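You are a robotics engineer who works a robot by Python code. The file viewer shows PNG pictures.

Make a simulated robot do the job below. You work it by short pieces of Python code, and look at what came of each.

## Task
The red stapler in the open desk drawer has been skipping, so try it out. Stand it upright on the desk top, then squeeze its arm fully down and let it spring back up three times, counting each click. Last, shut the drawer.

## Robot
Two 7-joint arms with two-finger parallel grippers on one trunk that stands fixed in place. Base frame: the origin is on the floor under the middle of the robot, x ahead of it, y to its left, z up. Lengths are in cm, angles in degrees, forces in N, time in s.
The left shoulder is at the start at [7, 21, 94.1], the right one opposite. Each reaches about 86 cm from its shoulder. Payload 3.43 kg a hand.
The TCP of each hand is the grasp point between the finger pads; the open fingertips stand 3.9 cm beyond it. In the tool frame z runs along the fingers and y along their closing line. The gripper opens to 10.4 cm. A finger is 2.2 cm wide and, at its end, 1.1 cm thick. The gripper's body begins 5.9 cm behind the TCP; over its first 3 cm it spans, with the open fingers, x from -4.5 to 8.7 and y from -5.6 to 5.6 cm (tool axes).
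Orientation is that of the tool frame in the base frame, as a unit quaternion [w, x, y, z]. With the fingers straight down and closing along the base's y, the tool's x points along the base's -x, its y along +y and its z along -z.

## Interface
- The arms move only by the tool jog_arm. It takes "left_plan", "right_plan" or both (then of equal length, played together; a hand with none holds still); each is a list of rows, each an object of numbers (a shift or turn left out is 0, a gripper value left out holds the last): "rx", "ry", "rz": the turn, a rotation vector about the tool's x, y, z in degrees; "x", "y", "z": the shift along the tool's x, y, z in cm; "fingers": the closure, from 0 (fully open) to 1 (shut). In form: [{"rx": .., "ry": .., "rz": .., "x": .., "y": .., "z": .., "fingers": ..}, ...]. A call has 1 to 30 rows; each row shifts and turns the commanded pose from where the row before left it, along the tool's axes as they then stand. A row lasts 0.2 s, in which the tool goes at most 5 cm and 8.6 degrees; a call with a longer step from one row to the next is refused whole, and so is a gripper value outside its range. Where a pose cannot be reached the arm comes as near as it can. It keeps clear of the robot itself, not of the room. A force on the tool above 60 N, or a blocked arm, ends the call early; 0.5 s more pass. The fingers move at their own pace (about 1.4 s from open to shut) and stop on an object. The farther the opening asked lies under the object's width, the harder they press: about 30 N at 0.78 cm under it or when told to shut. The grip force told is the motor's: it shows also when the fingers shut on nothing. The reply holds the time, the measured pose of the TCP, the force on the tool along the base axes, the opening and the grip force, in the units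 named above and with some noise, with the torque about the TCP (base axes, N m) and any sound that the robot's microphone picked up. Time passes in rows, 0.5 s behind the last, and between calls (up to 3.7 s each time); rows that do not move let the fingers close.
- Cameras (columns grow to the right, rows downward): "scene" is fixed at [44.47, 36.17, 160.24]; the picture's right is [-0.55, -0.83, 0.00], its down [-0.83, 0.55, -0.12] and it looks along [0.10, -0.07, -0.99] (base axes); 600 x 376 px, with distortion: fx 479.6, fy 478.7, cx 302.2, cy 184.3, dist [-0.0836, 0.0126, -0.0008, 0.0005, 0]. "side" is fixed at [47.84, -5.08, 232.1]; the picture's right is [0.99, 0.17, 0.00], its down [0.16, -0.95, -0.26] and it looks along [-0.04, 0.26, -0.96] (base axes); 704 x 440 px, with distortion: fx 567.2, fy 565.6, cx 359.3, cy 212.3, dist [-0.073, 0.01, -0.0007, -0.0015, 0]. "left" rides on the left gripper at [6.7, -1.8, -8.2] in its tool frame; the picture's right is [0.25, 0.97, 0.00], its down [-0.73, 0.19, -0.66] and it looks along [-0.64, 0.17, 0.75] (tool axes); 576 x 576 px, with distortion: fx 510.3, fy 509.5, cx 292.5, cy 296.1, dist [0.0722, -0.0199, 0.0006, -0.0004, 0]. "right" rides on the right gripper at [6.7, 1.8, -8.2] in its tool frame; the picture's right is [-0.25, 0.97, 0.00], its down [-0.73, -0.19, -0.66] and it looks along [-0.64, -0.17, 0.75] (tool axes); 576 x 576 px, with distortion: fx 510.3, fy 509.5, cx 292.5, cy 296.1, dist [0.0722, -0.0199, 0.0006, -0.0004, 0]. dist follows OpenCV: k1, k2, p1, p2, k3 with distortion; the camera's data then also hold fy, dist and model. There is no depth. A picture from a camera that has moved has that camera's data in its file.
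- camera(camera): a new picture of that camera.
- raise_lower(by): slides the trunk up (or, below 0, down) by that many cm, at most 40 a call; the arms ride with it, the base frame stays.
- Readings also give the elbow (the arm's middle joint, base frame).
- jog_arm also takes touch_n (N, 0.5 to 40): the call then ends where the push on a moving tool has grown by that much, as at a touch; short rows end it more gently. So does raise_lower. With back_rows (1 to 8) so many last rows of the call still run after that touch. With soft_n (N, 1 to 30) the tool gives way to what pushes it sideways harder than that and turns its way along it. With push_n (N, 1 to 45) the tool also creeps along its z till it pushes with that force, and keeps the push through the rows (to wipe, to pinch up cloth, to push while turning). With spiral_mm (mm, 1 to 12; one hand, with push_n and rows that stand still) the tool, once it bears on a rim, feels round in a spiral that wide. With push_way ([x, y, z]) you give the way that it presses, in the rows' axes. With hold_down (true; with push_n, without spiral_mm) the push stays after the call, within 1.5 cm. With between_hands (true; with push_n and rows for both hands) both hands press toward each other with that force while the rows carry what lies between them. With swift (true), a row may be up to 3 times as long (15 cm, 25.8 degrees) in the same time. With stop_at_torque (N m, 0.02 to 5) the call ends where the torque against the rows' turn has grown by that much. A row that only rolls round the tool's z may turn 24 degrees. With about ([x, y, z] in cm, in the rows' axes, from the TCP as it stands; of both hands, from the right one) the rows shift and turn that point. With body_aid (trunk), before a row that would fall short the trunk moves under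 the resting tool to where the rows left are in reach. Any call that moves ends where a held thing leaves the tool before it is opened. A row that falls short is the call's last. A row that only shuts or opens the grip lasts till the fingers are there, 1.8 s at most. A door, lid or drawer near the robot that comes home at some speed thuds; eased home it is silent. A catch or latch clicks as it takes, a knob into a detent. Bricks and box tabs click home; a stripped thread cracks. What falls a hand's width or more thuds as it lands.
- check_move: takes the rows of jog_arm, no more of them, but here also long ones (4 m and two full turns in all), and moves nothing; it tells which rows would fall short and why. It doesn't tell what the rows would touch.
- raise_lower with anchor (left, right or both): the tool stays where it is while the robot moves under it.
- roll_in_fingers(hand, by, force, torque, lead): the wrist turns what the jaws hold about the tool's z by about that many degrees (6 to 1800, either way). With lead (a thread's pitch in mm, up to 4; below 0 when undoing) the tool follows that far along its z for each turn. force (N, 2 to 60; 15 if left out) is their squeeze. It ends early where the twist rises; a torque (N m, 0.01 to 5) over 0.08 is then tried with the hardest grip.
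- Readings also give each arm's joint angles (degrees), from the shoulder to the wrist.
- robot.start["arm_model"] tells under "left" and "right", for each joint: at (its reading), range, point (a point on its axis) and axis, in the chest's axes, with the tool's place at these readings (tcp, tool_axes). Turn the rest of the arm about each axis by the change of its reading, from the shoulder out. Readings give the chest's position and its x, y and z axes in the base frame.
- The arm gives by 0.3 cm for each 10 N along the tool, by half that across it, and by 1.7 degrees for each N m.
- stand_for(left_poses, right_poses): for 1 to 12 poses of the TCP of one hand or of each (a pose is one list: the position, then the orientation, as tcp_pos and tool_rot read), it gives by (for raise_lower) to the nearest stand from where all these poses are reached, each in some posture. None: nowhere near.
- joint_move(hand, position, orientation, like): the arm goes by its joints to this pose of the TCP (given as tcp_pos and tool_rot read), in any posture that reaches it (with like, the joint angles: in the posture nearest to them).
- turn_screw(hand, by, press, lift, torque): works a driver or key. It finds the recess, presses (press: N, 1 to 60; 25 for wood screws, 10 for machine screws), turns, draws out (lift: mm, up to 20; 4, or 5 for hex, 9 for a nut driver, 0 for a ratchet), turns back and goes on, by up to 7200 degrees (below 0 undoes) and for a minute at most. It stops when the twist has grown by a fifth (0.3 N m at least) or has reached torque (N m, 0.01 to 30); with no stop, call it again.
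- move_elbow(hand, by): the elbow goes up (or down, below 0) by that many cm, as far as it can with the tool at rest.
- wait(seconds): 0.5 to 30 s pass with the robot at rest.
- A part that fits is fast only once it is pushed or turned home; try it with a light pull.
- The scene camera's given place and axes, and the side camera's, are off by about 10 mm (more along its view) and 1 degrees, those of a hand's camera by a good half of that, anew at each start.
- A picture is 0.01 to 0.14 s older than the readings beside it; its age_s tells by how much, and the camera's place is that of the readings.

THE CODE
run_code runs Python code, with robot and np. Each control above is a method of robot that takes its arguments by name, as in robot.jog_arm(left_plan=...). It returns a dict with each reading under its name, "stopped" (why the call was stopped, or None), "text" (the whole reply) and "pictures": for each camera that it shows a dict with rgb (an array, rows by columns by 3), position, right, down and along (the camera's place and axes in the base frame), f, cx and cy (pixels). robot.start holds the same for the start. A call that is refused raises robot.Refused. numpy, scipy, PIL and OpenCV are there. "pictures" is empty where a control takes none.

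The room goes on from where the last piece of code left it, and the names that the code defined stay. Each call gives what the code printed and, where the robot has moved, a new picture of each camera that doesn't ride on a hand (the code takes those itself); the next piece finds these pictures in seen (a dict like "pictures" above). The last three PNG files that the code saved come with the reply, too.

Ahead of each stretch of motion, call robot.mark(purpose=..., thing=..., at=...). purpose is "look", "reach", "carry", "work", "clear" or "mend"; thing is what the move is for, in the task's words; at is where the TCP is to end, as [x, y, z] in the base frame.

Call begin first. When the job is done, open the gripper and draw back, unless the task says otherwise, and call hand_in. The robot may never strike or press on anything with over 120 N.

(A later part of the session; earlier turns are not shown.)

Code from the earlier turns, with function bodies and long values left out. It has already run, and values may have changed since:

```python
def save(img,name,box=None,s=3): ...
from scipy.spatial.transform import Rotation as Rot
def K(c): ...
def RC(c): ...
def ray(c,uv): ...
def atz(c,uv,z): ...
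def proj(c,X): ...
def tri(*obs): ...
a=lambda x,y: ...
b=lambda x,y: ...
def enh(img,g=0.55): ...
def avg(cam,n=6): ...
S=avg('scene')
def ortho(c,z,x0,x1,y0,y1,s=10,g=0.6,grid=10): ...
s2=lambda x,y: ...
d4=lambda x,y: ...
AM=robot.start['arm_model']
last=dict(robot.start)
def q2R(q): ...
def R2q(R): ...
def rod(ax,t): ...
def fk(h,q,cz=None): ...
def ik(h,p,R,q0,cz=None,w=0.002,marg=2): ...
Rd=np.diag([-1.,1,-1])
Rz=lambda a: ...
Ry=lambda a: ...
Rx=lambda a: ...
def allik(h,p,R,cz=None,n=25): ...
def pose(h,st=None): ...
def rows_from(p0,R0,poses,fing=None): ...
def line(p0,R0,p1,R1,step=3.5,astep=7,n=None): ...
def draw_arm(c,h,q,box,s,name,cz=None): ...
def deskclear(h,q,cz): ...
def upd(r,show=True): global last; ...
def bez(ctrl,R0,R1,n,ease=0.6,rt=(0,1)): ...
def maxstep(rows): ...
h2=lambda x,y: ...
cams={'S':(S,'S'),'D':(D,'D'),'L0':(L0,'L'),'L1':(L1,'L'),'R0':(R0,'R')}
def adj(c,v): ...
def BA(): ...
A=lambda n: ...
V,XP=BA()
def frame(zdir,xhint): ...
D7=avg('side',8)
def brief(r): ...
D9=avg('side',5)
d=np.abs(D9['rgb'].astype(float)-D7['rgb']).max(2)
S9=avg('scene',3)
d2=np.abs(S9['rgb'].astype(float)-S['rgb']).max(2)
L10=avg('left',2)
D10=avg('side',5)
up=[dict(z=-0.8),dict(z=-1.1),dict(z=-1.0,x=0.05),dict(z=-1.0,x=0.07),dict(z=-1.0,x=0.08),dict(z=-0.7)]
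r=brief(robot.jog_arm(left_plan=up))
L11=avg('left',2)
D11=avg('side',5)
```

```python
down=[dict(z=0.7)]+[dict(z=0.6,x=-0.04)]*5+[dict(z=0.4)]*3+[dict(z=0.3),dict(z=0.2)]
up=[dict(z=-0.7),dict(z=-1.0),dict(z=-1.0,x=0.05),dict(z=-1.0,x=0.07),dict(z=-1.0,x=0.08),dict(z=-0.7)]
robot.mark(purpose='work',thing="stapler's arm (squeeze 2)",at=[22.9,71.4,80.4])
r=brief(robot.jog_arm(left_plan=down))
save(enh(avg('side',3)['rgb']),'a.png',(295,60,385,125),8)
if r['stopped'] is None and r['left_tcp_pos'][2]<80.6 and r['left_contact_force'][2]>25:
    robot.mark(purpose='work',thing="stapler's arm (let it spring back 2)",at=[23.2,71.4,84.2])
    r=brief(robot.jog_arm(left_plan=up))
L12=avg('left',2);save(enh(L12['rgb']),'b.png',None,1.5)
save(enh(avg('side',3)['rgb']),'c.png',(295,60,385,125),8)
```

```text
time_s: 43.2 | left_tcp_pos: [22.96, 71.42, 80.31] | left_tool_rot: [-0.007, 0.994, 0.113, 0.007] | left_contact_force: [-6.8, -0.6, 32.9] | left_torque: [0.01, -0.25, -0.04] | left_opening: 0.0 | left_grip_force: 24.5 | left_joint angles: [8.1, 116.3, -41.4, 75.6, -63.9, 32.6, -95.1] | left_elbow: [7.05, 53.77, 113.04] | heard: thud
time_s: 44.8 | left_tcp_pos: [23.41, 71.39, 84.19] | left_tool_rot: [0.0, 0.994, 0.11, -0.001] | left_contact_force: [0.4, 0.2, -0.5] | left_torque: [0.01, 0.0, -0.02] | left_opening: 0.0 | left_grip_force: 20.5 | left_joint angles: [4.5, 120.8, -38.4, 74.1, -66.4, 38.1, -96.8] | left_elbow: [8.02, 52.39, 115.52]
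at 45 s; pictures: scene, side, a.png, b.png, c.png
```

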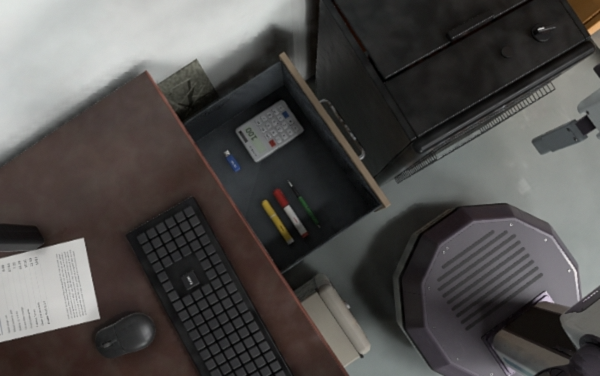

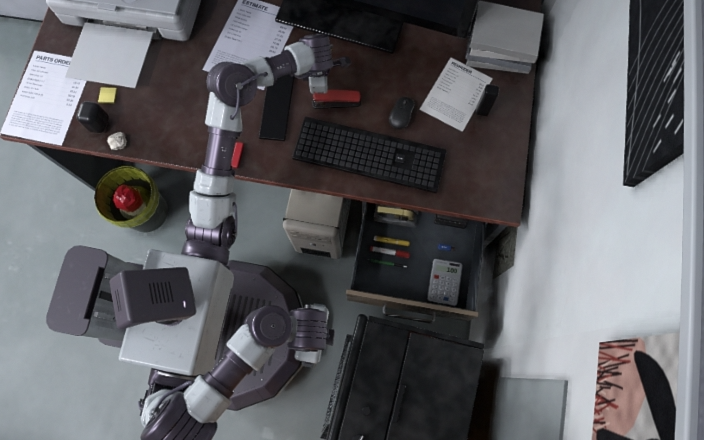

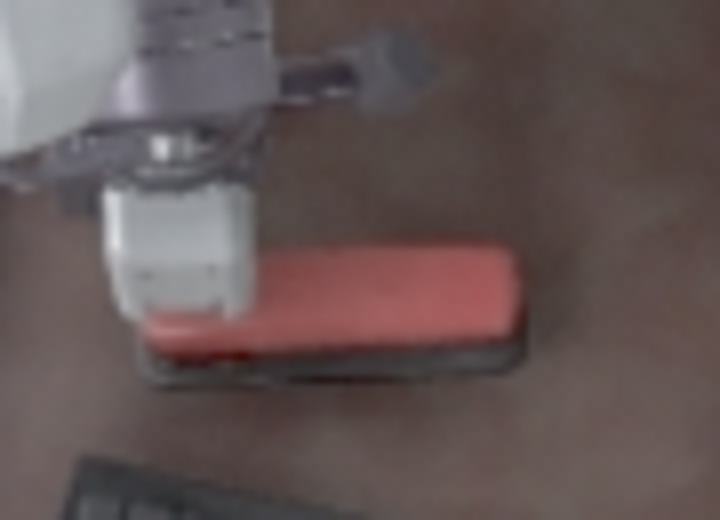

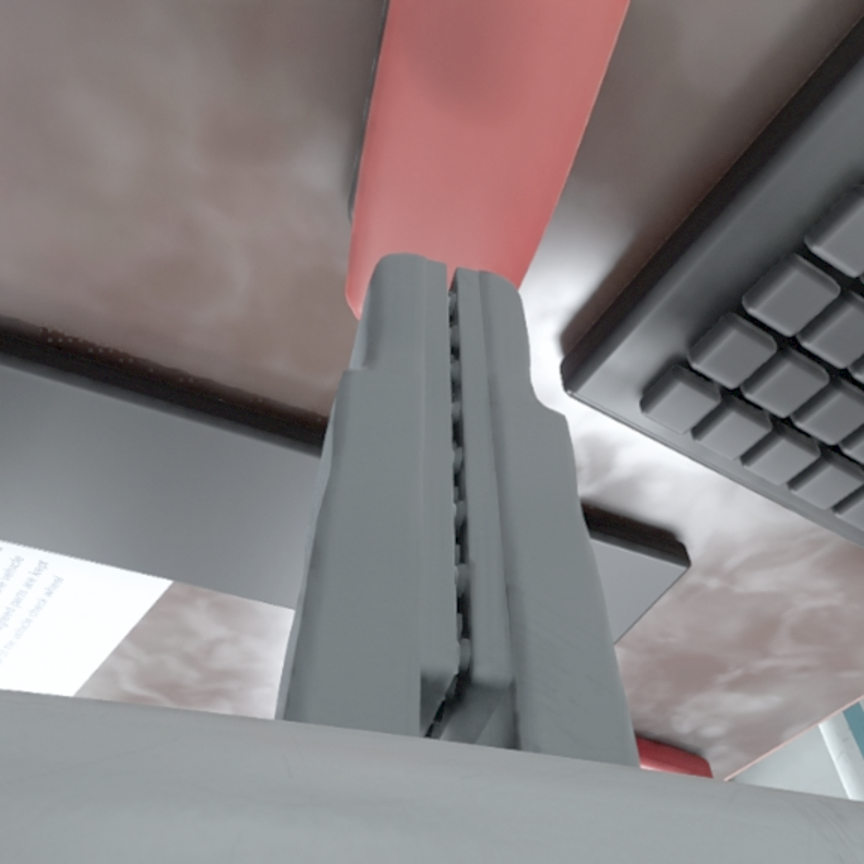

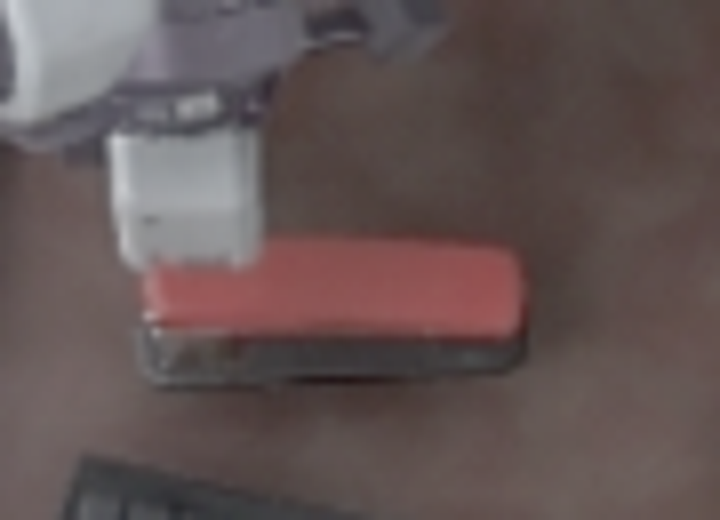

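```python
print('pc',tri((adj(S9,V['S']),(361,357)),(A('D'),d4(58,399))),tri((adj(S9,V['S']),(314,288)),(A('D'),d4(270,430))))
BOX={'desk':([-70,43.2,70.5],[88,120,73.7]),'kbd':([18,48.5,73],[63,66.5,76.2]),'stap':([20,69,73],[36,76,79.6]),'mouse':([44,67,73],[52,78,77.6]),'cab':([45,-40,0],[82,10.6,74.3]),'grid':([41,-30,0],[46,3.5,66]),
     'pc':([15,35,0],[36,80,45]),'ped':([39.5,45,0],[86,100,71])}
def bdist(X,b):
    lo,hi=np.array(b[0]),np.array(b[1]);d=np.maximum(lo-X,X-hi);return np.linalg.norm(np.maximum(d,0),axis=1)+np.minimum(d.max(1),0)
GP=np.array([[x,y,z,.3] for x in(-2.8,0,2.8) for y in(-5.7,-3,0,3,5.7) for z in(-5.9,-9,-12)]+[[-4.5,0,-7,.5],[-4.5,0,-12,.5],[7.2,-2,-9,3],[5,-1,-13,2],[0,0,-15,4.2]]+[[x,y,z,0] for x in(-1.5,1.5) for y in(-2.3,2.3) for z in(-2,-5)])
def spheres(q,cz,tip=False):
    p,R,pts,axs=fk('left',q,cz)
    X=[np.c_[GP[:,:3]@R.T+p,GP[:,3]]]
    if tip:X.append(np.r_[p+3*R[:,2],1.5][None])
    X.append(np.c_[np.linspace(pts[1],pts[3],8),np.full(8,5.)]);X.append(np.c_[np.linspace(pts[3],pts[4],6),np.full(6,4.3)])
    X.append(np.array([np.r_[pts[3],6.8],np.r_[pts[4],5.8],np.r_[pts[5],5.8]]))
    return np.vstack(X)
def clear(q,cz,yf=16.8,tip=False):
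    X=spheres(q,cz,tip);B=dict(BOX);B['drawer']=([40.4,yf,40],[81.6,60,57.9]);B['handle']=([52.5,yf-4,47],[70,yf,52])
    d={k:(bdist(X[:,:3],b)-X[:,3]).min() for k,b in B.items()};k=min(d,key=d.get);return k,round(float(d[k]),1)
def follow(q,path,cz,yfs=None,every=3,tip=False):
    for i,(p,R) in enumerate(path):
        q,e=ik('left',p,R,q,cz,marg=.5)
        if i%every==every-1 or i==len(path)-1:print('  ',p.round(0),q.round(0),round(e,2),fk('left',q,cz)[2][3].round(0),clear(q,cz,16.8 if yfs is None else yfs[i],tip))
    return q
def pushpath(t0,t1,Ra,Rb,n=12):
    out=[(t-3.9*R[:,2],R) for t,R in line(np.array(t0,float),Ra,t1,Rb,n=n)]
    return out,np.linspace(t0[1],t1[1],n+1)[1:]+0.8
qn=np.array(last['left_joint angles']);pn,Rn=pose('left')
print('X');cz=98.7
for zd in ([.35,.25,-.9],[.5,.35,-.8]):
    Ra=frame(zd,[.5,1,0]);Rb=frame([.3,.6,-.74],[.5,1,0])
    ta=np.array([45,14.8,54.]);pa=ta-3.9*Ra[:,2]
    for q in allik('left',pa,Ra,cz,n=12):
        print(zd,q.round(0),fk('left',q,cz)[2][3].round(0),clear(q,cz))
```

```text
pc (array([13.71, 40.98, 41.7 ]), [array([-0.3, -1.5]), array([-0.9, -0.6])]) (array([33.08, 41.23, 41.72]), [array([0.7, 1.2]), array([0.9, 0.2])])
X
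[0.35, 0.25, -0.9] [  12.   15.  -35.  117.  -15. -110.  -66.] [17. 28. 65.] ('cab', -1.0)
[0.35, 0.25, -0.9] [  85.   10. -123.  113.  -82.  -34.   86.] [42. 25. 94.] ('cab', -1.0)
[0.35, 0.25, -0.9] [   7.   -1.  -12.  115.  -53. -113.  -54.] [14. 20. 64.] ('cab', -1.0)
[0.5, 0.35, -0.8] [  19.   22.  -51.  117.  -26. -110.  -36.] [20. 32. 67.] ('cab', -0.2)
[0.5, 0.35, -0.8] [  87.   -8. -140.  113.  -82.  -35.  112.] [42. 14. 95.] ('cab', -0.2)
[0.5, 0.35, -0.8] [  29.   27.  -70.  117.   -1. -110.  -44.] [24. 35. 70.] ('cab', -0.2)
[0.5, 0.35, -0.8] [  12.   14.  -36.  116.  -49. -112.  -29.] [17. 28. 65.] ('cab', -0.2)
[0.5, 0.35, -0.8] [  48.   28. -102.  116.   39. -111.  -57.] [31. 35. 76.] ('cab', -0.2)
at 45 s; pictures: none, as the robot has not moved
```

```python
def ori(tx,ty,yaw):
    z=np.array([np.tan(np.radians(tx)),np.tan(np.radians(ty)),-1]);z/=np.linalg.norm(z)
    v=np.cross([0,0,-1],z);s=np.linalg.norm(v)
    return Rot.from_rotvec(v/max(s,1e-9)*np.arcsin(s)).as_matrix()@Rz(yaw)@Rd
import time
t=time.time()
print('START, present branch')
for cz in [74,80,86]:
  for tx,ty in [(25,0),(35,0),(35,8),(45,5),(55,10)]:
    Ra=ori(tx,ty,80);pa=np.array([44,14.6,55.])-3.9*Ra[:,2]
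    q,e=ik('left',pa,Ra,[-60,140,45,120,-45,10,-100],cz,marg=1)
    print(cz,tx,ty,q.round(0),round(e,1),fk('left',q,cz)[2][3].round(0),clear(q,cz))
print('END')
for cz in [74,80,86]:
  for tx,ty in [(0,35),(20,35),(35,40),(10,45)]:
    Ra=ori(tx,ty,80);pa=np.array([44,44.5,55.])-3.9*Ra[:,2]
    q,e=ik('left',pa,Ra,[-60,140,30,120,-45,10,-100],cz,marg=1)
    print(cz,tx,ty,q.round(0),round(e,1),fk('left',q,cz)[2][3].round(0),clear(q,cz,45))
print('other branch')
cz=98.7
for tip,tx,ty,yf in [([44,14.6,55],20,10,16.8),([44,14.6,55],30,15,16.8),([44,30,55],15,25,31),([44,44.5,55],0,35,45),([44,44.5,55],15,40,45)]:
    Ra=ori(tx,ty,80);pa=np.array(tip)-3.9*Ra[:,2]
    for q in allik('left',pa,Ra,cz,n=10):print(tip,tx,ty,q.round(0),fk('left',q,cz)[2][3].round(0),clear(q,cz,yf))
print(time.time()-t)
```

```text
START, present branch
74 25 0 [-63. 146.  83. 143. -83.  -4. -81.] 1.6 [35. 39. 88.] ('cab', 1.3)
74 35 0 [-64. 146.  80. 143. -83. -13. -82.] 4.2 [35. 39. 87.] ('drawer', 1.3)
74 35 8 [-61. 146.  77. 143. -83. -11. -83.] 6.0 [35. 39. 88.] ('cab', 1.4)
74 45 5 [-64. 146.  75. 143. -83. -24. -83.] 7.9 [35. 39. 87.] ('cab', 0.2)
74 55 10 [-65. 146.  69. 143. -82. -37. -84.] 11.1 [36. 39. 86.] ('cab', -0.7)
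80 25 0 [-65. 146.  69. 143. -73. -17. -84.] 2.7 [36. 39. 92.] ('cab', 2.2)
80 35 0 [-65. 146.  64. 143. -70. -28. -86.] 4.8 [36. 39. 92.] ('drawer', 1.3)
80 35 8 [-65. 146.  66. 143. -76. -24. -85.] 6.9 [36. 39. 92.] ('cab', 1.6)
80 45 5 [-65. 146.  56. 143. -67. -41. -89.] 8.3 [36. 39. 92.] ('drawer', 0.2)
80 55 10 [ -65.  146.   21.  143.    3.  -74. -146.] 10.1 [35. 40. 90.] ('drawer', -2.6)
86 25 0 [-65. 146.  52. 140. -57. -27. -94.] 4.4 [36. 39. 97.] ('cab', 2.4)
86 35 0 [-65. 146.  45. 143. -51. -42. -96.] 5.8 [36. 39. 97.] ('drawer', 2.2)
86 35 8 [-65. 146.  49. 143. -60. -38. -92.] 8.2 [36. 39. 97.] ('drawer', 3.1)
86 45 5 [ -65.  146.   27.  143.  -22.  -62. -121.] 8.5 [35. 40. 96.] ('drawer', 0.4)
86 55 10 [ -65.  146.   19.  143.   -1.  -71. -140.] 10.4 [35. 40. 96.] ('drawer', 1.2)
END
74 0 35 [ -46.  146.   32.  117.  -82.    6. -126.] 0.0 [31. 40. 93.] ('ped', 2.3)
74 20 35 [ -37.  146.   21.  133.  -69.  -13. -112.] 0.0 [27. 40. 96.] ('ped', 2.0)
74 35 40 [-42. 146.  21. 143. -76. -32. -95.] 0.2 [29. 40. 95.] ('ped', 2.0)
74 10 45 [ -46.  146.   30.  126.  -83.   -7. -115.] 2.6 [31. 40. 93.] ('ped', 1.5)
80 0 35 [ -55.  146.   31.  116.  -79.   -1. -122.] 0.0 [33. 40. 95.] ('ped', 2.3)
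80 20 35 [ -49.  146.   21.  132.  -68.  -22. -107.] 0.0 [31. 40. 98.] ('ped', 2.0)
80 35 40 [-57. 146.  24. 141. -82. -41. -85.] 0.0 [34. 40. 94.] ('ped', 2.0)
80 10 45 [ -58.  146.   32.  123.  -83.  -14. -110.] 2.4 [34. 40. 94.] ('ped', 1.6)
86 0 35 [ -65.  146.   32.  113.  -76.   -7. -120.] 0.0 [35. 40. 97.] ('ped', 2.3)
86 20 35 [ -60.  146.   22.  128.  -68.  -30. -104.] 0.0 [34. 40. 98.] ('ped', 2.0)
86 35 40 [-65. 146.  20. 134. -75. -48. -89.] 1.2 [35. 40. 96.] ('ped', 1.4)
86 10 45 [ -65.  146.   32.  121.  -82.  -19. -108.] 3.0 [36. 40. 96.] ('ped', 1.6)
other branch
[44, 14.6, 55] 20 10 [  14.   21.  -44.  121.   12. -110.  113.] [18. 32. 66.] ('grid', -1.3)
[44, 14.6, 55] 20 10 [   4.   -8.   -2.  120.  -53. -112.  129.] [12. 16. 64.] ('grid', -1.3)
[44, 14.6, 55] 20 10 [  84.   16. -118.  118.  -82.  -36.  -83.] [41. 28. 93.] ('grid', -1.3)
[44, 14.6, 55] 30 15 [  20.   28.  -58.  123.   -1. -106.  138.] [20. 36. 69.] ('grid', -0.6)
[44, 14.6, 55] 30 15 [  94.   -7. -145.  122.  -70.  -39.  -58.] [42. 15. 99.] ('grid', -0.6)
[44, 14.6, 55] 30 15 [  35.   33.  -83.  123.   28. -106.  132.] [25. 38. 73.] ('desk', -1.3)
[44, 30, 55] 15 25 [  91.   25. -133.  116.  -77.  -31.  -95.] [40. 34. 97.] ('drawer', 3.1)
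[44, 30, 55] 15 25 [   5.   16.   -9.  119.  -25. -113.  112.] [13. 31. 65.] ('drawer', 3.0)
[44, 44.5, 55] 0 35 [ 39. -21.  45.  97.  82. -24. -57.] [30. 10. 74.] ('ped', 2.3)
[44, 44.5, 55] 0 35 [ 89. -21. 134. 104.  13.  -2. -85.] [41. 10. 96.] ('ped', 2.3)
[44, 44.5, 55] 15 40 [  18.   50.  -51.  110.   35. -106.   90.] [16. 47. 76.] ('kbd', -4.5)
[44, 44.5, 55] 15 40 [  91.   32. -145.  107.  -75.  -35. -105.] [38. 38. 97.] ('ped', 2.6)
[44, 44.5, 55] 15 40 [ 21. -16.  25. 106.  82. -38. -42.] [22. 12. 68.] ('ped', 2.6)
[44, 44.5, 55] 15 40 [   5.   36.  -13.  111.  -21. -105.  114.] [12. 41. 70.] ('desk', -5.0)
4.512068271636963
at 45 s; pictures: none, as the robot has not moved
```

```python
cz=98.7
qS,e=ik('left',np.array([23.5,71,89.]),Rn,qn,cz,marg=.5);print(qS.round(0))
for tgt,Rt,seed in [([42,22,86],ori(10,0,70),[140,25,-135,115,-65,30,-110]),([42,28,86],ori(5,0,90),[140,45,-135,115,-65,30,-110])]:
    qT,e=ik('left',np.array(tgt,float),Rt,seed,cz,marg=3);print('T',qT.round(0),round(e,2))
    for t in np.linspace(0,1,11):
        qq=qS+(qT-qS)*t;p,R,pts,_=fk('left',qq,cz);print(round(t,1),p.round(0),R[:,2].round(2),pts[3].round(0),clear(qq,cz,tip=True))
```

```text
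[  0. 126. -36.  71. -68.  45. -99.]
T [ 143.   37. -132.  132.  -58.   17. -113.] 0.0
0.0 [23. 71. 89.] [-0. -0. -1.] [  9.  51. 118.] ('stap', 4.9)
0.1 [22. 68. 81.] [ 0.05 -0.17 -0.98] [  5.  54. 113.] ('stap', 0.2)
0.2 [24. 62. 74.] [ 0.1  -0.34 -0.93] [  4.  56. 107.] ('desk', -2.0)
0.3 [28. 54. 69.] [ 0.1  -0.49 -0.87] [  6.  57. 102.] ('kbd', -2.0)
0.4 [34. 46. 68.] [ 0.07 -0.58 -0.81] [10. 57. 98.] ('kbd', -3.1)
0.5 [38. 37. 69.] [ 0.02 -0.63 -0.78] [15. 56. 96.] ('desk', -1.9)
0.6 [41. 30. 72.] [-0.04 -0.6  -0.8 ] [21. 54. 98.] ('desk', 4.0)
0.7 [43. 24. 75.] [-0.07 -0.52 -0.85] [ 25.  52. 101.] ('cab', 10.7)
0.8 [43. 21. 79.] [-0.04 -0.38 -0.92] [ 28.  48. 107.] ('cab', 8.1)
0.9 [43. 20. 82.] [ 0.05 -0.21 -0.98] [ 29.  45. 114.] ('cab', 9.2)
1.0 [42. 22. 86.] [ 0.17  0.   -0.98] [ 26.  41. 121.] ('cab', 13.1)
T [ 144.   45. -134.  126.  -66.   22. -107.] 0.0
0.0 [23. 71. 89.] [-0. -0. -1.] [  9.  51. 118.] ('stap', 4.9)
0.1 [21. 68. 82.] [ 0.05 -0.17 -0.98] [  5.  54. 113.] ('stap', -0.1)
0.2 [23. 63. 75.] [ 0.09 -0.33 -0.94] [  4.  55. 108.] ('desk', -3.0)
0.3 [26. 56. 70.] [ 0.1  -0.47 -0.88] [  5.  56. 103.] ('kbd', -1.7)
0.4 [31. 48. 68.] [ 0.07 -0.57 -0.82] [ 8. 57. 99.] ('kbd', -3.1)
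0.5 [36. 41. 69.] [ 0.01 -0.62 -0.79] [13. 56. 97.] ('desk', -1.9)
0.6 [39. 35. 71.] [-0.06 -0.6  -0.8 ] [18. 55. 98.] ('desk', 0.0)
0.7 [41. 30. 74.] [-0.09 -0.52 -0.85] [ 22.  53. 101.] ('desk', 6.2)
0.8 [42. 27. 78.] [-0.08 -0.38 -0.92] [ 25.  51. 106.] ('desk', 12.3)
0.9 [42. 26. 82.] [-0.02 -0.21 -0.98] [ 26.  48. 112.] ('cab', 14.7)
1.0 [42. 28. 86.] [ 0.09 -0.   -1.  ] [ 24.  45. 119.] ('desk', 16.3)
at 45 s; pictures: none, as the robot has not moved
```

```python
rgL=np.array(AM['left']['range'])
print('present branch')
for cz in [78,84,90]:
  for tx,ty in [(10,-5),(20,-5),(20,-12),(30,-12),(30,-20),(10,-12)]:
    Ra=ori(tx,ty,30);pa=np.array([45,14.6,54.5])-3.9*Ra[:,2]
    q,e=ik('left',pa,Ra,[-60,140,45,120,-45,10,-130],cz,marg=.5)
    print(cz,tx,ty,q.round(0),round(e,1),fk('left',q,cz)[2][3].round(0),clear(q,cz))
print('high trunk')
q=qn.copy()
for cz in np.arange(100,131,3):
    q,e=ik('left',np.array([23.3,71.4,85.]),Rn,q,cz,marg=.5);print(cz,q.round(0),round(e,1),fk('left',q,cz)[2][3].round(0))
    if cz in(118,124):
        Ra=ori(22,12,55);pa=np.array([45,14.8,54.5])-3.9*Ra[:,2]
        qq=follow(q,bez([[23.3,71.4,85],[28,45,90],[38,12,90],[38,12,68],pa],Rn,Ra,24),cz,tip=True)
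        pp,yfs=pushpath([45,14.8,54.5],[45,45,54.5],Ra,ori(15,36,55))
        follow(qq,pp,cz,yfs)
```

```text
present branch
78 10 -5 [ -61.  146.   66.  128.  -65.    4. -147.] 0.0 [35. 38. 92.] ('cab', -0.4)
78 20 -5 [ -63.  146.   69.  137.  -69.   -9. -139.] 0.0 [35. 38. 91.] ('cab', 0.4)
78 20 -12 [ -52.  145.   50.  137.  -48.  -11. -146.] 0.0 [32. 40. 95.] ('drawer', 1.0)
78 30 -12 [ -54.  146.   50.  143.  -51.  -27. -140.] 0.6 [33. 39. 94.] ('drawer', 0.2)
78 30 -20 [ -49.  142.   37.  143.  -32.  -28. -154.] 0.0 [30. 42. 95.] ('drawer', 0.2)
78 10 -12 [ -52.  145.   49.  129.  -46.    5. -152.] 0.0 [32. 40. 95.] ('cab', 0.9)
84 10 -5 [ -65.  146.   57.  128.  -57.   -5. -151.] 1.1 [36. 39. 95.] ('cab', 0.6)
84 20 -5 [ -65.  146.   56.  135.  -57.  -19. -145.] 1.4 [36. 39. 95.] ('cab', 1.0)
84 20 -12 [ -62.  146.   47.  135.  -45.  -21. -150.] 0.0 [35. 39. 96.] ('drawer', 1.0)
84 30 -12 [ -65.  146.   48.  142.  -48.  -38. -145.] 0.3 [36. 39. 95.] ('drawer', 0.4)
84 30 -20 [ -65.  138.   43.  141.  -34.  -37. -162.] 0.0 [33. 44. 93.] ('drawer', 0.3)
84 10 -12 [ -61.  146.   47.  127.  -43.   -4. -154.] 0.0 [35. 39. 97.] ('cab', 0.9)
90 10 -5 [ -65.  146.   43.  127.  -43.  -10. -157.] 3.7 [ 36.  39. 101.] ('cab', 2.1)
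90 20 -5 [ -65.  146.   40.  133.  -40.  -25. -156.] 3.9 [ 36.  39. 101.] ('cab', 2.8)
90 20 -12 [ -65.  146.   35.  132.  -30.  -26. -161.] 1.9 [ 36.  39. 100.] ('drawer', 2.0)
90 30 -12 [ -65.  146.   29.  137.  -21.  -41. -166.] 3.0 [ 36.  40. 100.] ('drawer', 1.9)
90 30 -20 [ -65.  146.   24.  136.  -10.  -39. -171.] 1.6 [ 36.  40. 100.] ('drawer', 1.4)
90 10 -12 [ -65.  146.   39.  125.  -34.  -10. -160.] 1.6 [ 36.  39. 101.] ('cab', 1.7)
high trunk
100 [  4. 120. -38.  74. -66.  38. -97.] 0.0 [  8.  53. 116.]
103 [  5. 117. -39.  75. -64.  34. -95.] 0.0 [  8.  54. 118.]
106 [  6. 114. -41.  76. -62.  31. -94.] 0.0 [  8.  54. 119.]
109 [  7. 111. -43.  76. -60.  28. -93.] 0.0 [  8.  55. 120.]
112 [  7. 108. -44.  75. -58.  26. -93.] 0.0 [  8.  56. 121.]
115 [  6. 105. -45.  74. -56.  24. -93.] 0.0 [  8.  56. 122.]
118 [  5. 101. -45.  72. -55.  22. -93.] 0.0 [  9.  56. 123.]
   [25. 63. 86.] [ 11. 108. -49.  98. -51.  10. -85.] 0.0 [  7.  56. 127.] ('stap', 5.3)
   [28. 51. 87.] [  7. 101. -29. 124. -69.  -8. -74.] 0.0 [  9.  56. 124.] ('kbd', 6.6)
   [31. 36. 86.] [-54. 133.  17. 140. -51. -20. -50.] 0.0 [ 29.  47. 130.] ('desk', 10.2)
   [35. 24. 82.] [-65. 146.  32. 138. -51. -21. -56.] 5.35 [ 36.  39. 128.] ('desk', 16.2)
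   [38. 17. 75.] [-65. 146.  28. 134. -39. -24. -87.] 14.14 [ 36.  40. 128.] ('cab', 15.4)
   [40. 14. 68.] [ -65.  146.   21.  131.  -26.  -27. -116.] 20.91 [ 36.  40. 128.] ('cab', 14.2)
   [42. 14. 61.] [ -65.  146.   16.  129.  -18.  -27. -138.] 25.52 [ 36.  40. 128.] ('cab', 14.4)
   [44. 14. 58.] [ -65.  146.   13.  127.  -14.  -26. -151.] 27.94 [ 35.  40. 128.] ('cab', 14.8)
   [44. 21. 58.] [ -65.  146.    9.  124.  -16.  -26. -152.] 25.96 [ 35.  40. 128.] ('desk', 12.7)
   [44. 28. 58.] [ -65.  146.    5.  121.  -18.  -26. -153.] 24.59 [ 35.  41. 128.] ('desk', 9.3)
   [44. 36. 58.] [ -65.  146.    1.  118.  -19.  -26. -155.] 23.88 [ 35.  41. 127.] ('desk', 7.3)
   [44. 43. 58.] [ -65.  131.    1.  114.  -21.  -30. -171.] 23.49 [ 29.  48. 125.] ('kbd', 2.7)
121 [  4.  97. -44.  69. -54.  20. -95.] 0.0 [  9.  57. 123.]
124 [  4.  92. -42.  65. -56.  17. -98.] 0.0 [  9.  57. 123.]
   [25. 63. 86.] [  6. 100. -49.  93. -47.   6. -86.] 0.0 [  9.  56. 128.] ('stap', 5.3)
   [28. 51. 87.] [ 10.  93. -37. 118. -67. -15. -78.] 0.0 [  9.  57. 124.] ('kbd', 6.6)
   [31. 36. 86.] [  78.   65. -105.  134.  -83.  -27.  -54.] 0.0 [ 24.  52. 120.] ('desk', 10.2)
   [35. 24. 82.] [  80.   33. -118.  127.  -83.  -32.  -46.] 0.0 [ 38.  38. 117.] ('cab', 15.3)
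   [38. 17. 75.] [  72.   16. -121.  109.  -79.  -38.  -67.] 0.0 [ 39.  29. 112.] ('cab', 7.1)
   [40. 14. 68.] [  66.    9. -128.   90.  -63.  -42.  -99.] 0.0 [ 38.  24. 108.] ('cab', 1.0)
   [42. 14. 61.] [  62.    4. -139.   76.  -45.  -39. -123.] 0.0 [ 37.  21. 105.] ('cab', -0.3)
   [44. 14. 58.] [  59.    1. -146.   67.  -35.  -35. -136.] 0.0 [ 36.  20. 103.] ('cab', -1.2)
   [44. 21. 58.] [  59.    7. -146.   66.  -37.  -34. -140.] 0.0 [ 36.  24. 104.] ('drawer', 2.3)
   [44. 28. 58.] [  58.   12. -146.   63.  -38.  -32. -145.] 0.0 [ 35.  27. 103.] ('drawer', 2.5)
   [44. 36. 58.] [  56.   15. -146.   57.  -39.  -29. -151.] 0.0 [ 34.  29. 103.] ('drawer', 2.9)
   [44. 43. 58.] [  53.   18. -146.   46.  -38.  -24. -158.] 0.0 [ 33.  30. 101.] ('ped', 0.6)
127 [   6.   87.  -42.   60.  -57.   14. -102.] 0.0 [ 10.  56. 123.]
130 [  10.   82.  -44.   53.  -58.   12. -107.] 0.0 [ 10.  56. 123.]
at 45 s; pictures: none, as the robot has not moved
```

```python
cz=125
for tipx in [44,45]:
 for tx,ty in [(30,10),(38,12),(45,15),(45,25)]:
  for yaw in [20,50]:
    Ra=ori(tx,ty,yaw);pa=np.array([tipx,14.8,54.5])-3.9*Ra[:,2]
    q,e=ik('left',pa,Ra,[60,5,-135,80,-45,-40,-130],cz,marg=.5)
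    print(tipx,tx,ty,yaw,q.round(0),round(e,1),fk('left',q,cz)[2][3].round(0),clear(q,cz))
qS,e=ik('left',np.array([23.5,70.5,88.]),Rn,[5,95,-45,68,-55,18,-96],cz,marg=.5);print(qS.round(0))
for tgt,Rt,seed in [([36,24,86],ori(10,5,100),[85,30,-120,125,-75,-30,-70]),([40,30,88],ori(0,0,120),[95,40,-130,120,-75,-20,-70])]:
    qT,e=ik('left',np.array(tgt,float),Rt,seed,cz,marg=3);print('T',qT.round(0),round(e,2))
    for t in np.linspace(0,1,11):
        qq=qS+(qT-qS)*t;p,R,pts,_=fk('left',qq,cz);print(round(t,1),p.round(0),R[:,2].round(2),pts[3].round(0),clear(qq,cz,tip=True))
```

```text
44 30 10 20 [  55.    3. -146.   69.  -30.  -48. -171.] 0.9 [ 35.  21. 102.] ('cab', 1.4)
44 30 10 50 [  54.    4. -146.   69.  -27.  -48. -145.] 0.0 [ 34.  22. 102.] ('cab', 0.8)
44 38 12 20 [  51.    2. -146.   67.  -29.  -58. -171.] 1.1 [ 33.  21. 101.] ('drawer', 2.6)
44 38 12 50 [  50.    4. -146.   67.  -22.  -58. -148.] 0.0 [ 33.  22. 100.] ('drawer', 1.4)
44 45 15 20 [  47.    0. -146.   63.  -29.  -65. -171.] 1.4 [31. 20. 99.] ('drawer', 2.5)
44 45 15 50 [  46.    3. -146.   63.  -17.  -66. -153.] 0.0 [31. 21. 99.] ('drawer', 1.5)
44 45 25 20 [  43.   -5. -146.   52.  -41.  -61. -166.] 0.0 [29. 16. 98.] ('drawer', 2.3)
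44 45 25 50 [  43.   -5. -146.   52.  -41.  -61. -136.] 0.0 [29. 16. 98.] ('drawer', 2.0)
45 30 10 20 [  55.    2. -146.   67.  -31.  -46. -171.] 1.1 [ 35.  21. 103.] ('cab', 0.5)
45 30 10 50 [  55.    4. -146.   67.  -26.  -46. -146.] 0.0 [ 35.  22. 102.] ('cab', 0.6)
45 38 12 20 [  51.    1. -146.   66.  -29.  -56. -171.] 1.3 [ 33.  20. 101.] ('cab', 1.8)
45 38 12 50 [  51.    4. -146.   65.  -22.  -56. -149.] 0.0 [ 33.  22. 101.] ('cab', 0.9)
45 45 15 20 [  47.    0. -146.   62.  -29.  -64. -171.] 1.5 [31. 19. 99.] ('drawer', 2.4)
45 45 15 50 [  46.    3. -146.   62.  -17.  -64. -153.] 0.0 [31. 21. 99.] ('drawer', 0.8)
45 45 25 20 [  44.   -5. -146.   51.  -39.  -59. -168.] 0.0 [29. 16. 98.] ('cab', 2.2)
45 45 25 50 [  44.   -5. -146.   51.  -39.  -59. -138.] 0.0 [29. 16. 98.] ('drawer', 1.6)
[  6.  96. -46.  71. -53.  18. -93.]
T [  86.   41. -120.  133.  -72.  -33.  -79.] 0.0
0.0 [24. 71. 88.] [-0. -0. -1.] [  9.  57. 127.] ('stap', 3.9)
0.1 [24. 64. 83.] [-0.05 -0.08 -1.  ] [  9.  57. 123.] ('kbd', 2.2)
0.2 [25. 57. 79.] [-0.1  -0.15 -0.98] [ 10.  56. 120.] ('kbd', -1.5)
0.3 [27. 50. 77.] [-0.13 -0.19 -0.97] [ 13.  56. 118.] ('kbd', -2.4)
0.4 [28. 44. 76.] [-0.16 -0.19 -0.97] [ 15.  54. 116.] ('desk', -1.2)
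0.5 [30. 38. 76.] [-0.17 -0.18 -0.97] [ 19.  53. 114.] ('desk', 4.6)
0.6 [31. 33. 77.] [-0.15 -0.14 -0.98] [ 22.  51. 114.] ('desk', 8.5)
0.7 [33. 29. 79.] [-0.11 -0.08 -0.99] [ 26.  49. 115.] ('desk', 12.5)
0.8 [34. 26. 81.] [-0.04 -0.02 -1.  ] [ 30.  47. 116.] ('desk', 16.1)
0.9 [35. 25. 83.] [ 0.06  0.04 -1.  ] [ 33.  45. 119.] ('cab', 16.7)
1.0 [36. 24. 86.] [ 0.17  0.09 -0.98] [ 35.  42. 122.] ('cab', 16.8)
T [  97.   52. -124.  118.  -62.   -9.  -87.] 0.0
0.0 [24. 71. 88.] [-0. -0. -1.] [  9.  57. 127.] ('stap', 3.9)
0.1 [25. 65. 84.] [-0.01 -0.09 -1.  ] [  9.  57. 124.] ('stap', 2.8)
0.2 [26. 59. 81.] [-0.03 -0.16 -0.99] [ 10.  56. 122.] ('kbd', 0.4)
0.3 [29. 53. 79.] [-0.04 -0.22 -0.97] [ 12.  56. 120.] ('kbd', -1.4)
0.4 [31. 48. 78.] [-0.06 -0.26 -0.96] [ 14.  55. 118.] ('kbd', 0.1)
0.5 [33. 42. 79.] [-0.08 -0.28 -0.96] [ 17.  54. 117.] ('desk', 1.2)
0.6 [35. 38. 80.] [-0.09 -0.27 -0.96] [ 20.  53. 117.] ('desk', 5.4)
0.7 [37. 34. 81.] [-0.09 -0.23 -0.97] [ 23.  52. 118.] ('desk', 9.3)
0.8 [38. 32. 83.] [-0.08 -0.17 -0.98] [ 26.  51. 120.] ('desk', 12.2)
0.9 [39. 30. 85.] [-0.05 -0.09 -0.99] [ 29.  49. 123.] ('desk', 14.4)
1.0 [40. 30. 88.] [ 0.  0. -1.] [ 31.  48. 126.] ('desk', 15.9)
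at 45 s; pictures: none, as the robot has not moved
```

```python
robot.mark(purpose='work',thing="stapler's arm (squeeze 3)",at=[22.9,71.4,80.4])
r=brief(robot.jog_arm(left_plan=down))
save(enh(avg('side',3)['rgb']),'a.png',(295,60,385,125),8)
if r['stopped'] is None and r['left_tcp_pos'][2]<80.6 and r['left_contact_force'][2]>25:
    robot.mark(purpose='clear',thing="stapler's arm (let it spring back 3)",at=[23.3,71.4,86.5])
    r=brief(robot.jog_arm(left_plan=up[:-1]+[dict(z=-1.1),dict(z=-1.1),dict(z=-0.8)]))
L13=avg('left',2);save(enh(L13['rgb']),'b.png',None,1.5)
save(enh(avg('side',3)['rgb']),'c.png',(295,60,385,125),8)
```

```text
time_s: 47.3 | left_tcp_pos: [22.97, 71.4, 80.35] | left_tool_rot: [-0.005, 0.994, 0.112, 0.007] | left_contact_force: [-6.4, -1.5, 33.5] | left_torque: [0.0, -0.25, -0.01] | left_opening: 0.0 | left_grip_force: 24.5 | left_joint angles: [7.8, 116.6, -41.7, 75.9, -63.2, 32.8, -94.6] | left_elbow: [7.53, 53.65, 112.92] | heard: thud
time_s: 49.2 | left_tcp_pos: [23.12, 71.56, 86.53] | left_tool_rot: [-0.001, 0.994, 0.111, -0.001] | left_contact_force: [-0.4, -0.7, -0.5] | left_torque: [0.01, -0.03, 0.0] | left_opening: 0.0 | left_grip_force: 20.8 | left_joint angles: [3.1, 122.8, -37.2, 72.2, -68.4, 40.9, -99.0] | left_elbow: [8.32, 51.76, 116.53]
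at 49 s; pictures: scene, side, a.png, b.png, c.png
```

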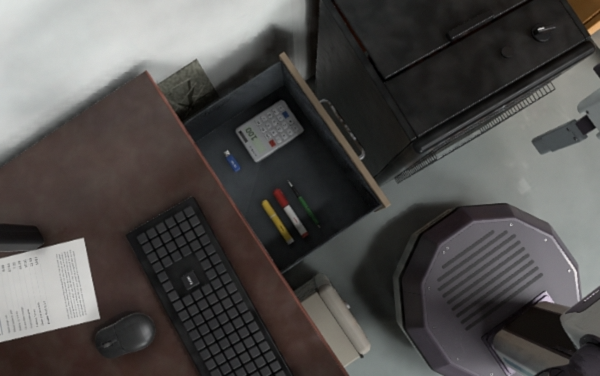

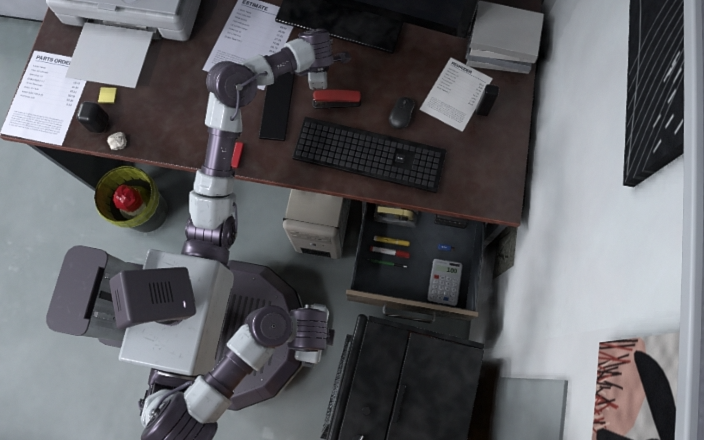

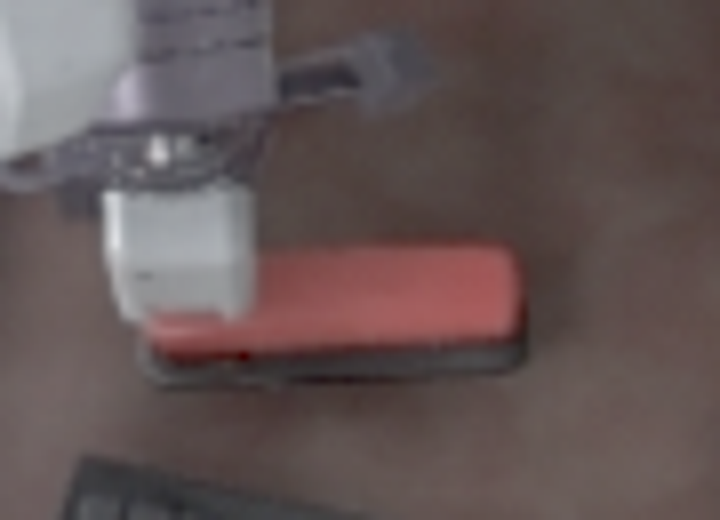

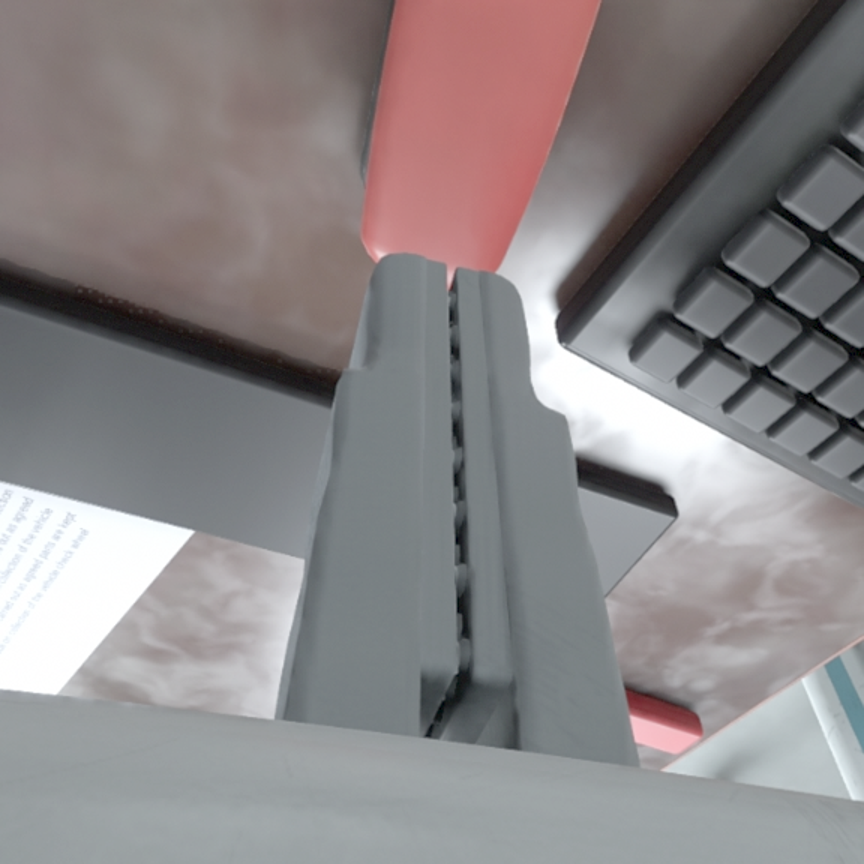

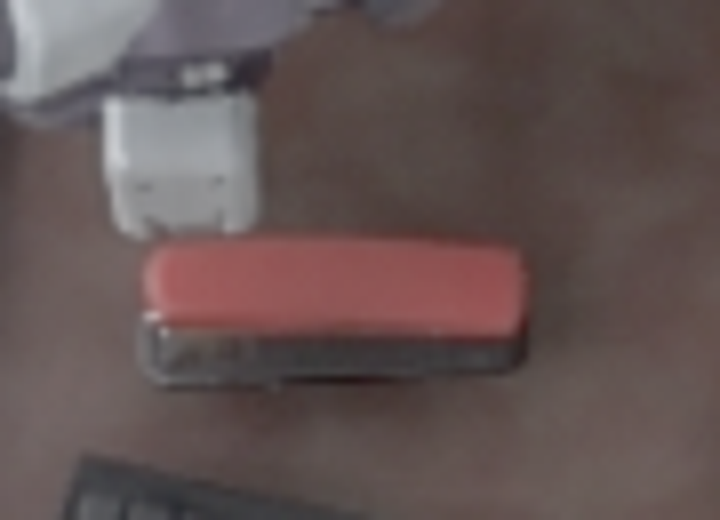

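```python
pn,Rn=pose('left');qn=np.array(last['left_joint angles'])
Ra=ori(42,20,42);Rb=ori(22,38,55)
ta=np.array([44.3,14.5,54.3]);tb=np.array([45,47.5,54.3]);pa=ta-3.9*Ra[:,2]
def route(n,pn):
    pos=bez([pn,[25,50,86],[33,28,88],[33,12,78],pa-10*Ra[:,2],pa],Rn,Rn,n,ease=0.5)
    out=[]
    for i,(p,_) in enumerate(pos):
        u=(i+1)/n;s=np.clip((u-.25)/.65,0,1);s=3*s*s-2*s**3;w=min(1,u/.85)
        out.append((p,ori(42*s,20*s,192.7+(42-192.7)*w)))
    return out
for dz in [21,24,27,30]:
    ps=[(pn,Rn)]+route(20,pn)+pushpath(ta,tb,Ra,Rb,6)[0]
    ps=[(p-[0,0,dz],R) for p,R in ps]
    print(dz,robot.check_move(left_plan=rows_from(pn,Rn,ps))['text'])
print(maxstep(rows_from(pn,Rn,route(30,pn))))
q=qn.copy()
for cz in np.linspace(100,126,8): q,e=ik('left',pn,Rn,q,cz,marg=.5)
q=follow(q,route(30,pn),cz,every=2,tip=True)
pp,yfs=pushpath(ta,tb-[0,3,0],Ra,Rb);follow(q,pp,cz,yfs)
```

```text
21 left hand would fall short: row 16 (row 16: joint 3, 5 at its end (1 is at the shoulder); short by 2.1 cm and 8.0 degrees; another posture of the arm reaches the last pose; with body_aid the robot looks for a place from which the rows are in reach)
24 every row is in reach
27 every row is in reach
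30 left hand would fall short: row 27 (row 27: joint 7 at its end (1 is at the shoulder); short by 1.8 cm and 2.0 degrees; another posture of the arm reaches the last pose; with body_aid the robot looks for a place from which the rows are in reach)
(np.float64(3.752991010029731), np.float64(6.819935803920674))
   [24. 67. 86.] [  4.  97. -49.  79. -46.  14. -97.] 0.0 [  9.  57. 128.] ('stap', 2.7)
   [24. 62. 86.] [  5.  99. -50.  93. -44.   7. -99.] 0.0 [  9.  56. 129.] ('kbd', 5.7)
   [26. 55. 86.] [   5.   98.  -47.  106.  -48.   -3. -102.] 0.0 [  9.  57. 129.] ('kbd', 5.6)
   [27. 48. 86.] [   9.   91.  -41.  116.  -60.  -13. -103.] 0.0 [  9.  57. 125.] ('kbd', 5.2)
   [28. 41. 85.] [  16.   79.  -40.  124.  -75.  -24. -100.] 0.0 [ 12.  55. 118.] ('desk', 7.1)
   [30. 34. 84.] [ 33.  67. -59. 130. -83. -36. -93.] 0.0 [ 17.  53. 113.] ('desk', 9.9)
   [31. 28. 81.] [ 52.  53. -90. 130. -83. -48. -84.] 0.0 [ 26.  48. 112.] ('desk', 14.6)
   [33. 22. 78.] [  62.   35. -112.  125.  -83.  -57.  -75.] 0.0 [ 33.  39. 110.] ('cab', 14.6)
   [34. 18. 75.] [  63.   18. -126.  115.  -83.  -62.  -71.] 0.0 [ 37.  30. 109.] ('cab', 11.1)
   [35. 15. 71.] [  59.    8. -131.  102.  -82.  -65.  -79.] 0.0 [ 36.  24. 106.] ('cab', 8.4)
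   [36. 13. 67.] [  56.    1. -138.   89.  -72.  -65.  -94.] 0.0 [ 35.  19. 104.] ('drawer', 6.2)
   [38. 13. 64.] [  53.   -5. -146.   77.  -62.  -63. -110.] 0.0 [ 34.  16. 103.] ('drawer', 3.5)
   [39. 13. 61.] [  49.   -4. -146.   67.  -50.  -63. -132.] 0.0 [ 32.  17. 101.] ('drawer', 1.9)
   [41. 13. 59.] [  47.   -3. -146.   60.  -39.  -61. -144.] 0.0 [ 31.  17. 100.] ('drawer', 1.5)
   [42. 13. 57.] [  44.   -3. -146.   54.  -32.  -58. -151.] 0.0 [30. 18. 99.] ('drawer', 1.0)
   [42. 21. 57.] [  47.    4. -145.   57.  -34.  -54. -150.] 0.0 [ 31.  22. 100.] ('drawer', 1.4)
   [43. 28. 57.] [  48.    9. -145.   56.  -35.  -49. -151.] 0.0 [ 32.  25. 101.] ('drawer', 1.9)
   [43. 35. 57.] [  48.   13. -145.   50.  -35.  -40. -154.] 0.0 [ 31.  28. 101.] ('drawer', 2.4)
   [44. 42. 57.] [  46.   16. -145.   38.  -34.  -29. -159.] 0.0 [ 30.  29. 100.] ('ped', 1.4)
at 49 s; pictures: scene, side
```

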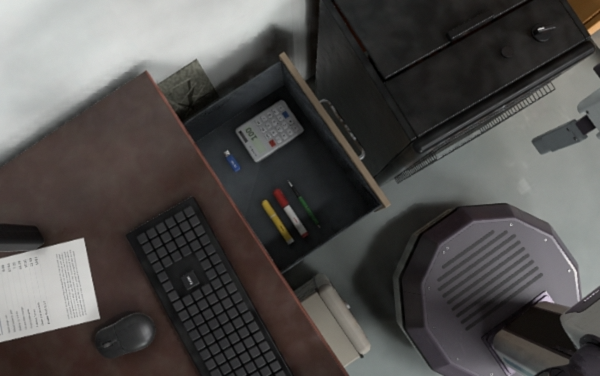

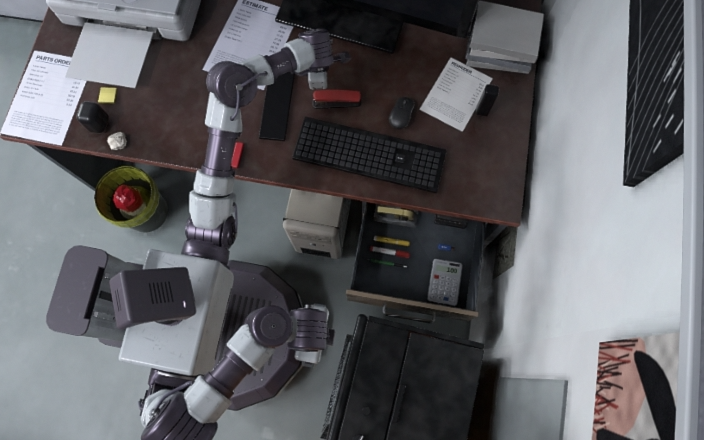

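```python
ta=np.array([44.3,13.9,54.3]);pa=ta-3.9*Ra[:,2]
robot.mark(purpose='reach',thing='drawer front',at=pa.round(1).tolist())
r=brief(robot.raise_lower(by=26,anchor='left'));print(r['chest position'])
pn,Rn=pose('left');qn=np.array(last['left_joint angles']);cz=last['chest position'][2]
def route(n,pn):
    pos=bez([pn,[25,50,87],[33,28,88],[32,10,78],pa-10*Ra[:,2]+[-1,0,0],pa],Rn,Rn,n,ease=0.5)
    out=[]
    for i,(p,_) in enumerate(pos):
        u=(i+1)/n;s=np.clip((u-.3)/.6,0,1);s=3*s*s-2*s**3;w=min(1,u/.8)
        out.append((p,ori(42*s,20*s,192.7+(42-192.7)*w)))
    return out
ps=route(30,pn);rows=rows_from(pn,Rn,ps);print(maxstep(rows))
q=qn.copy();cl=[]
for p,R in ps:
    q,e=ik('left',p,R,q,cz,marg=.5);cl.append(clear(q,cz,tip=True))
print(cl)
c1=robot.check_move(left_plan=rows)['text'];c2=robot.check_move(left_plan=rows_from(pn,Rn,route(25,pn)+pushpath(ta,tb,Ra,Rb,5)[0]))['text'];print(c1,c2)
if r['stopped'] is None and 'every row' in c1 and 'every row' in c2 and min(c[1] for c in cl)>1.2:
    brief(robot.jog_arm(left_plan=rows))
L14=avg('left',2);cams['L14']=(L14,'L');save(enh(L14['rgb']),'b.png',None,1.5)
```

```text
time_s: 53.5 | left_tcp_pos: [23.43, 71.6, 86.33] | left_tool_rot: [0.0, 0.994, 0.111, -0.001] | left_contact_force: [0.0, 0.4, 0.0] | left_torque: [-0.04, 0.01, -0.03] | left_opening: 0.0 | left_grip_force: 21.2 | left_joint angles: [4.5, 94.0, -44.3, 66.7, -53.9, 18.3, -96.3] | left_elbow: [9.12, 56.47, 125.16]
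[0.3, 0.49, 124.75]
(np.float64(3.818772040387533), np.float64(7.281073138199607))
[('stap', 2.3), ('stap', 2.7), ('stap', 4.3), ('kbd', 5.9), ('kbd', 5.9), ('kbd', 5.9), ('kbd', 5.7), ('kbd', 5.5), ('kbd', 6.3), ('desk', 7.5), ('desk', 8.6), ('desk', 10.5), ('desk', 12.8), ('desk', 15.3), ('cab', 16.7), ('cab', 14.9), ('cab', 12.9), ('cab', 11.2), ('cab', 9.8), ('cab', 8.6), ('cab', 7.5), ('cab', 6.6), ('drawer', 5.4), ('drawer', 4.1), ('drawer', 3.2), ('drawer', 2.6), ('drawer', 2.3), ('drawer', 2.1), ('drawer', 1.9), ('drawer', 1.6)]
every row is in reach every row is in reach
time_s: 60.6 | left_tcp_pos: [41.84, 12.91, 57.2] | left_tool_rot: [0.378, -0.332, 0.864, 0.008] | left_contact_force: [-1.0, 0.9, 1.2] | left_torque: [0.0, 0.04, -0.02] | left_opening: 0.0 | left_grip_force: 20.9 | left_joint angles: [46.6, -3.4, -146.7, 58.1, -37.5, -59.7, -145.3] | left_elbow: [30.73, 16.92, 98.7]
at 61 s; pictures: scene, side, b.png
```

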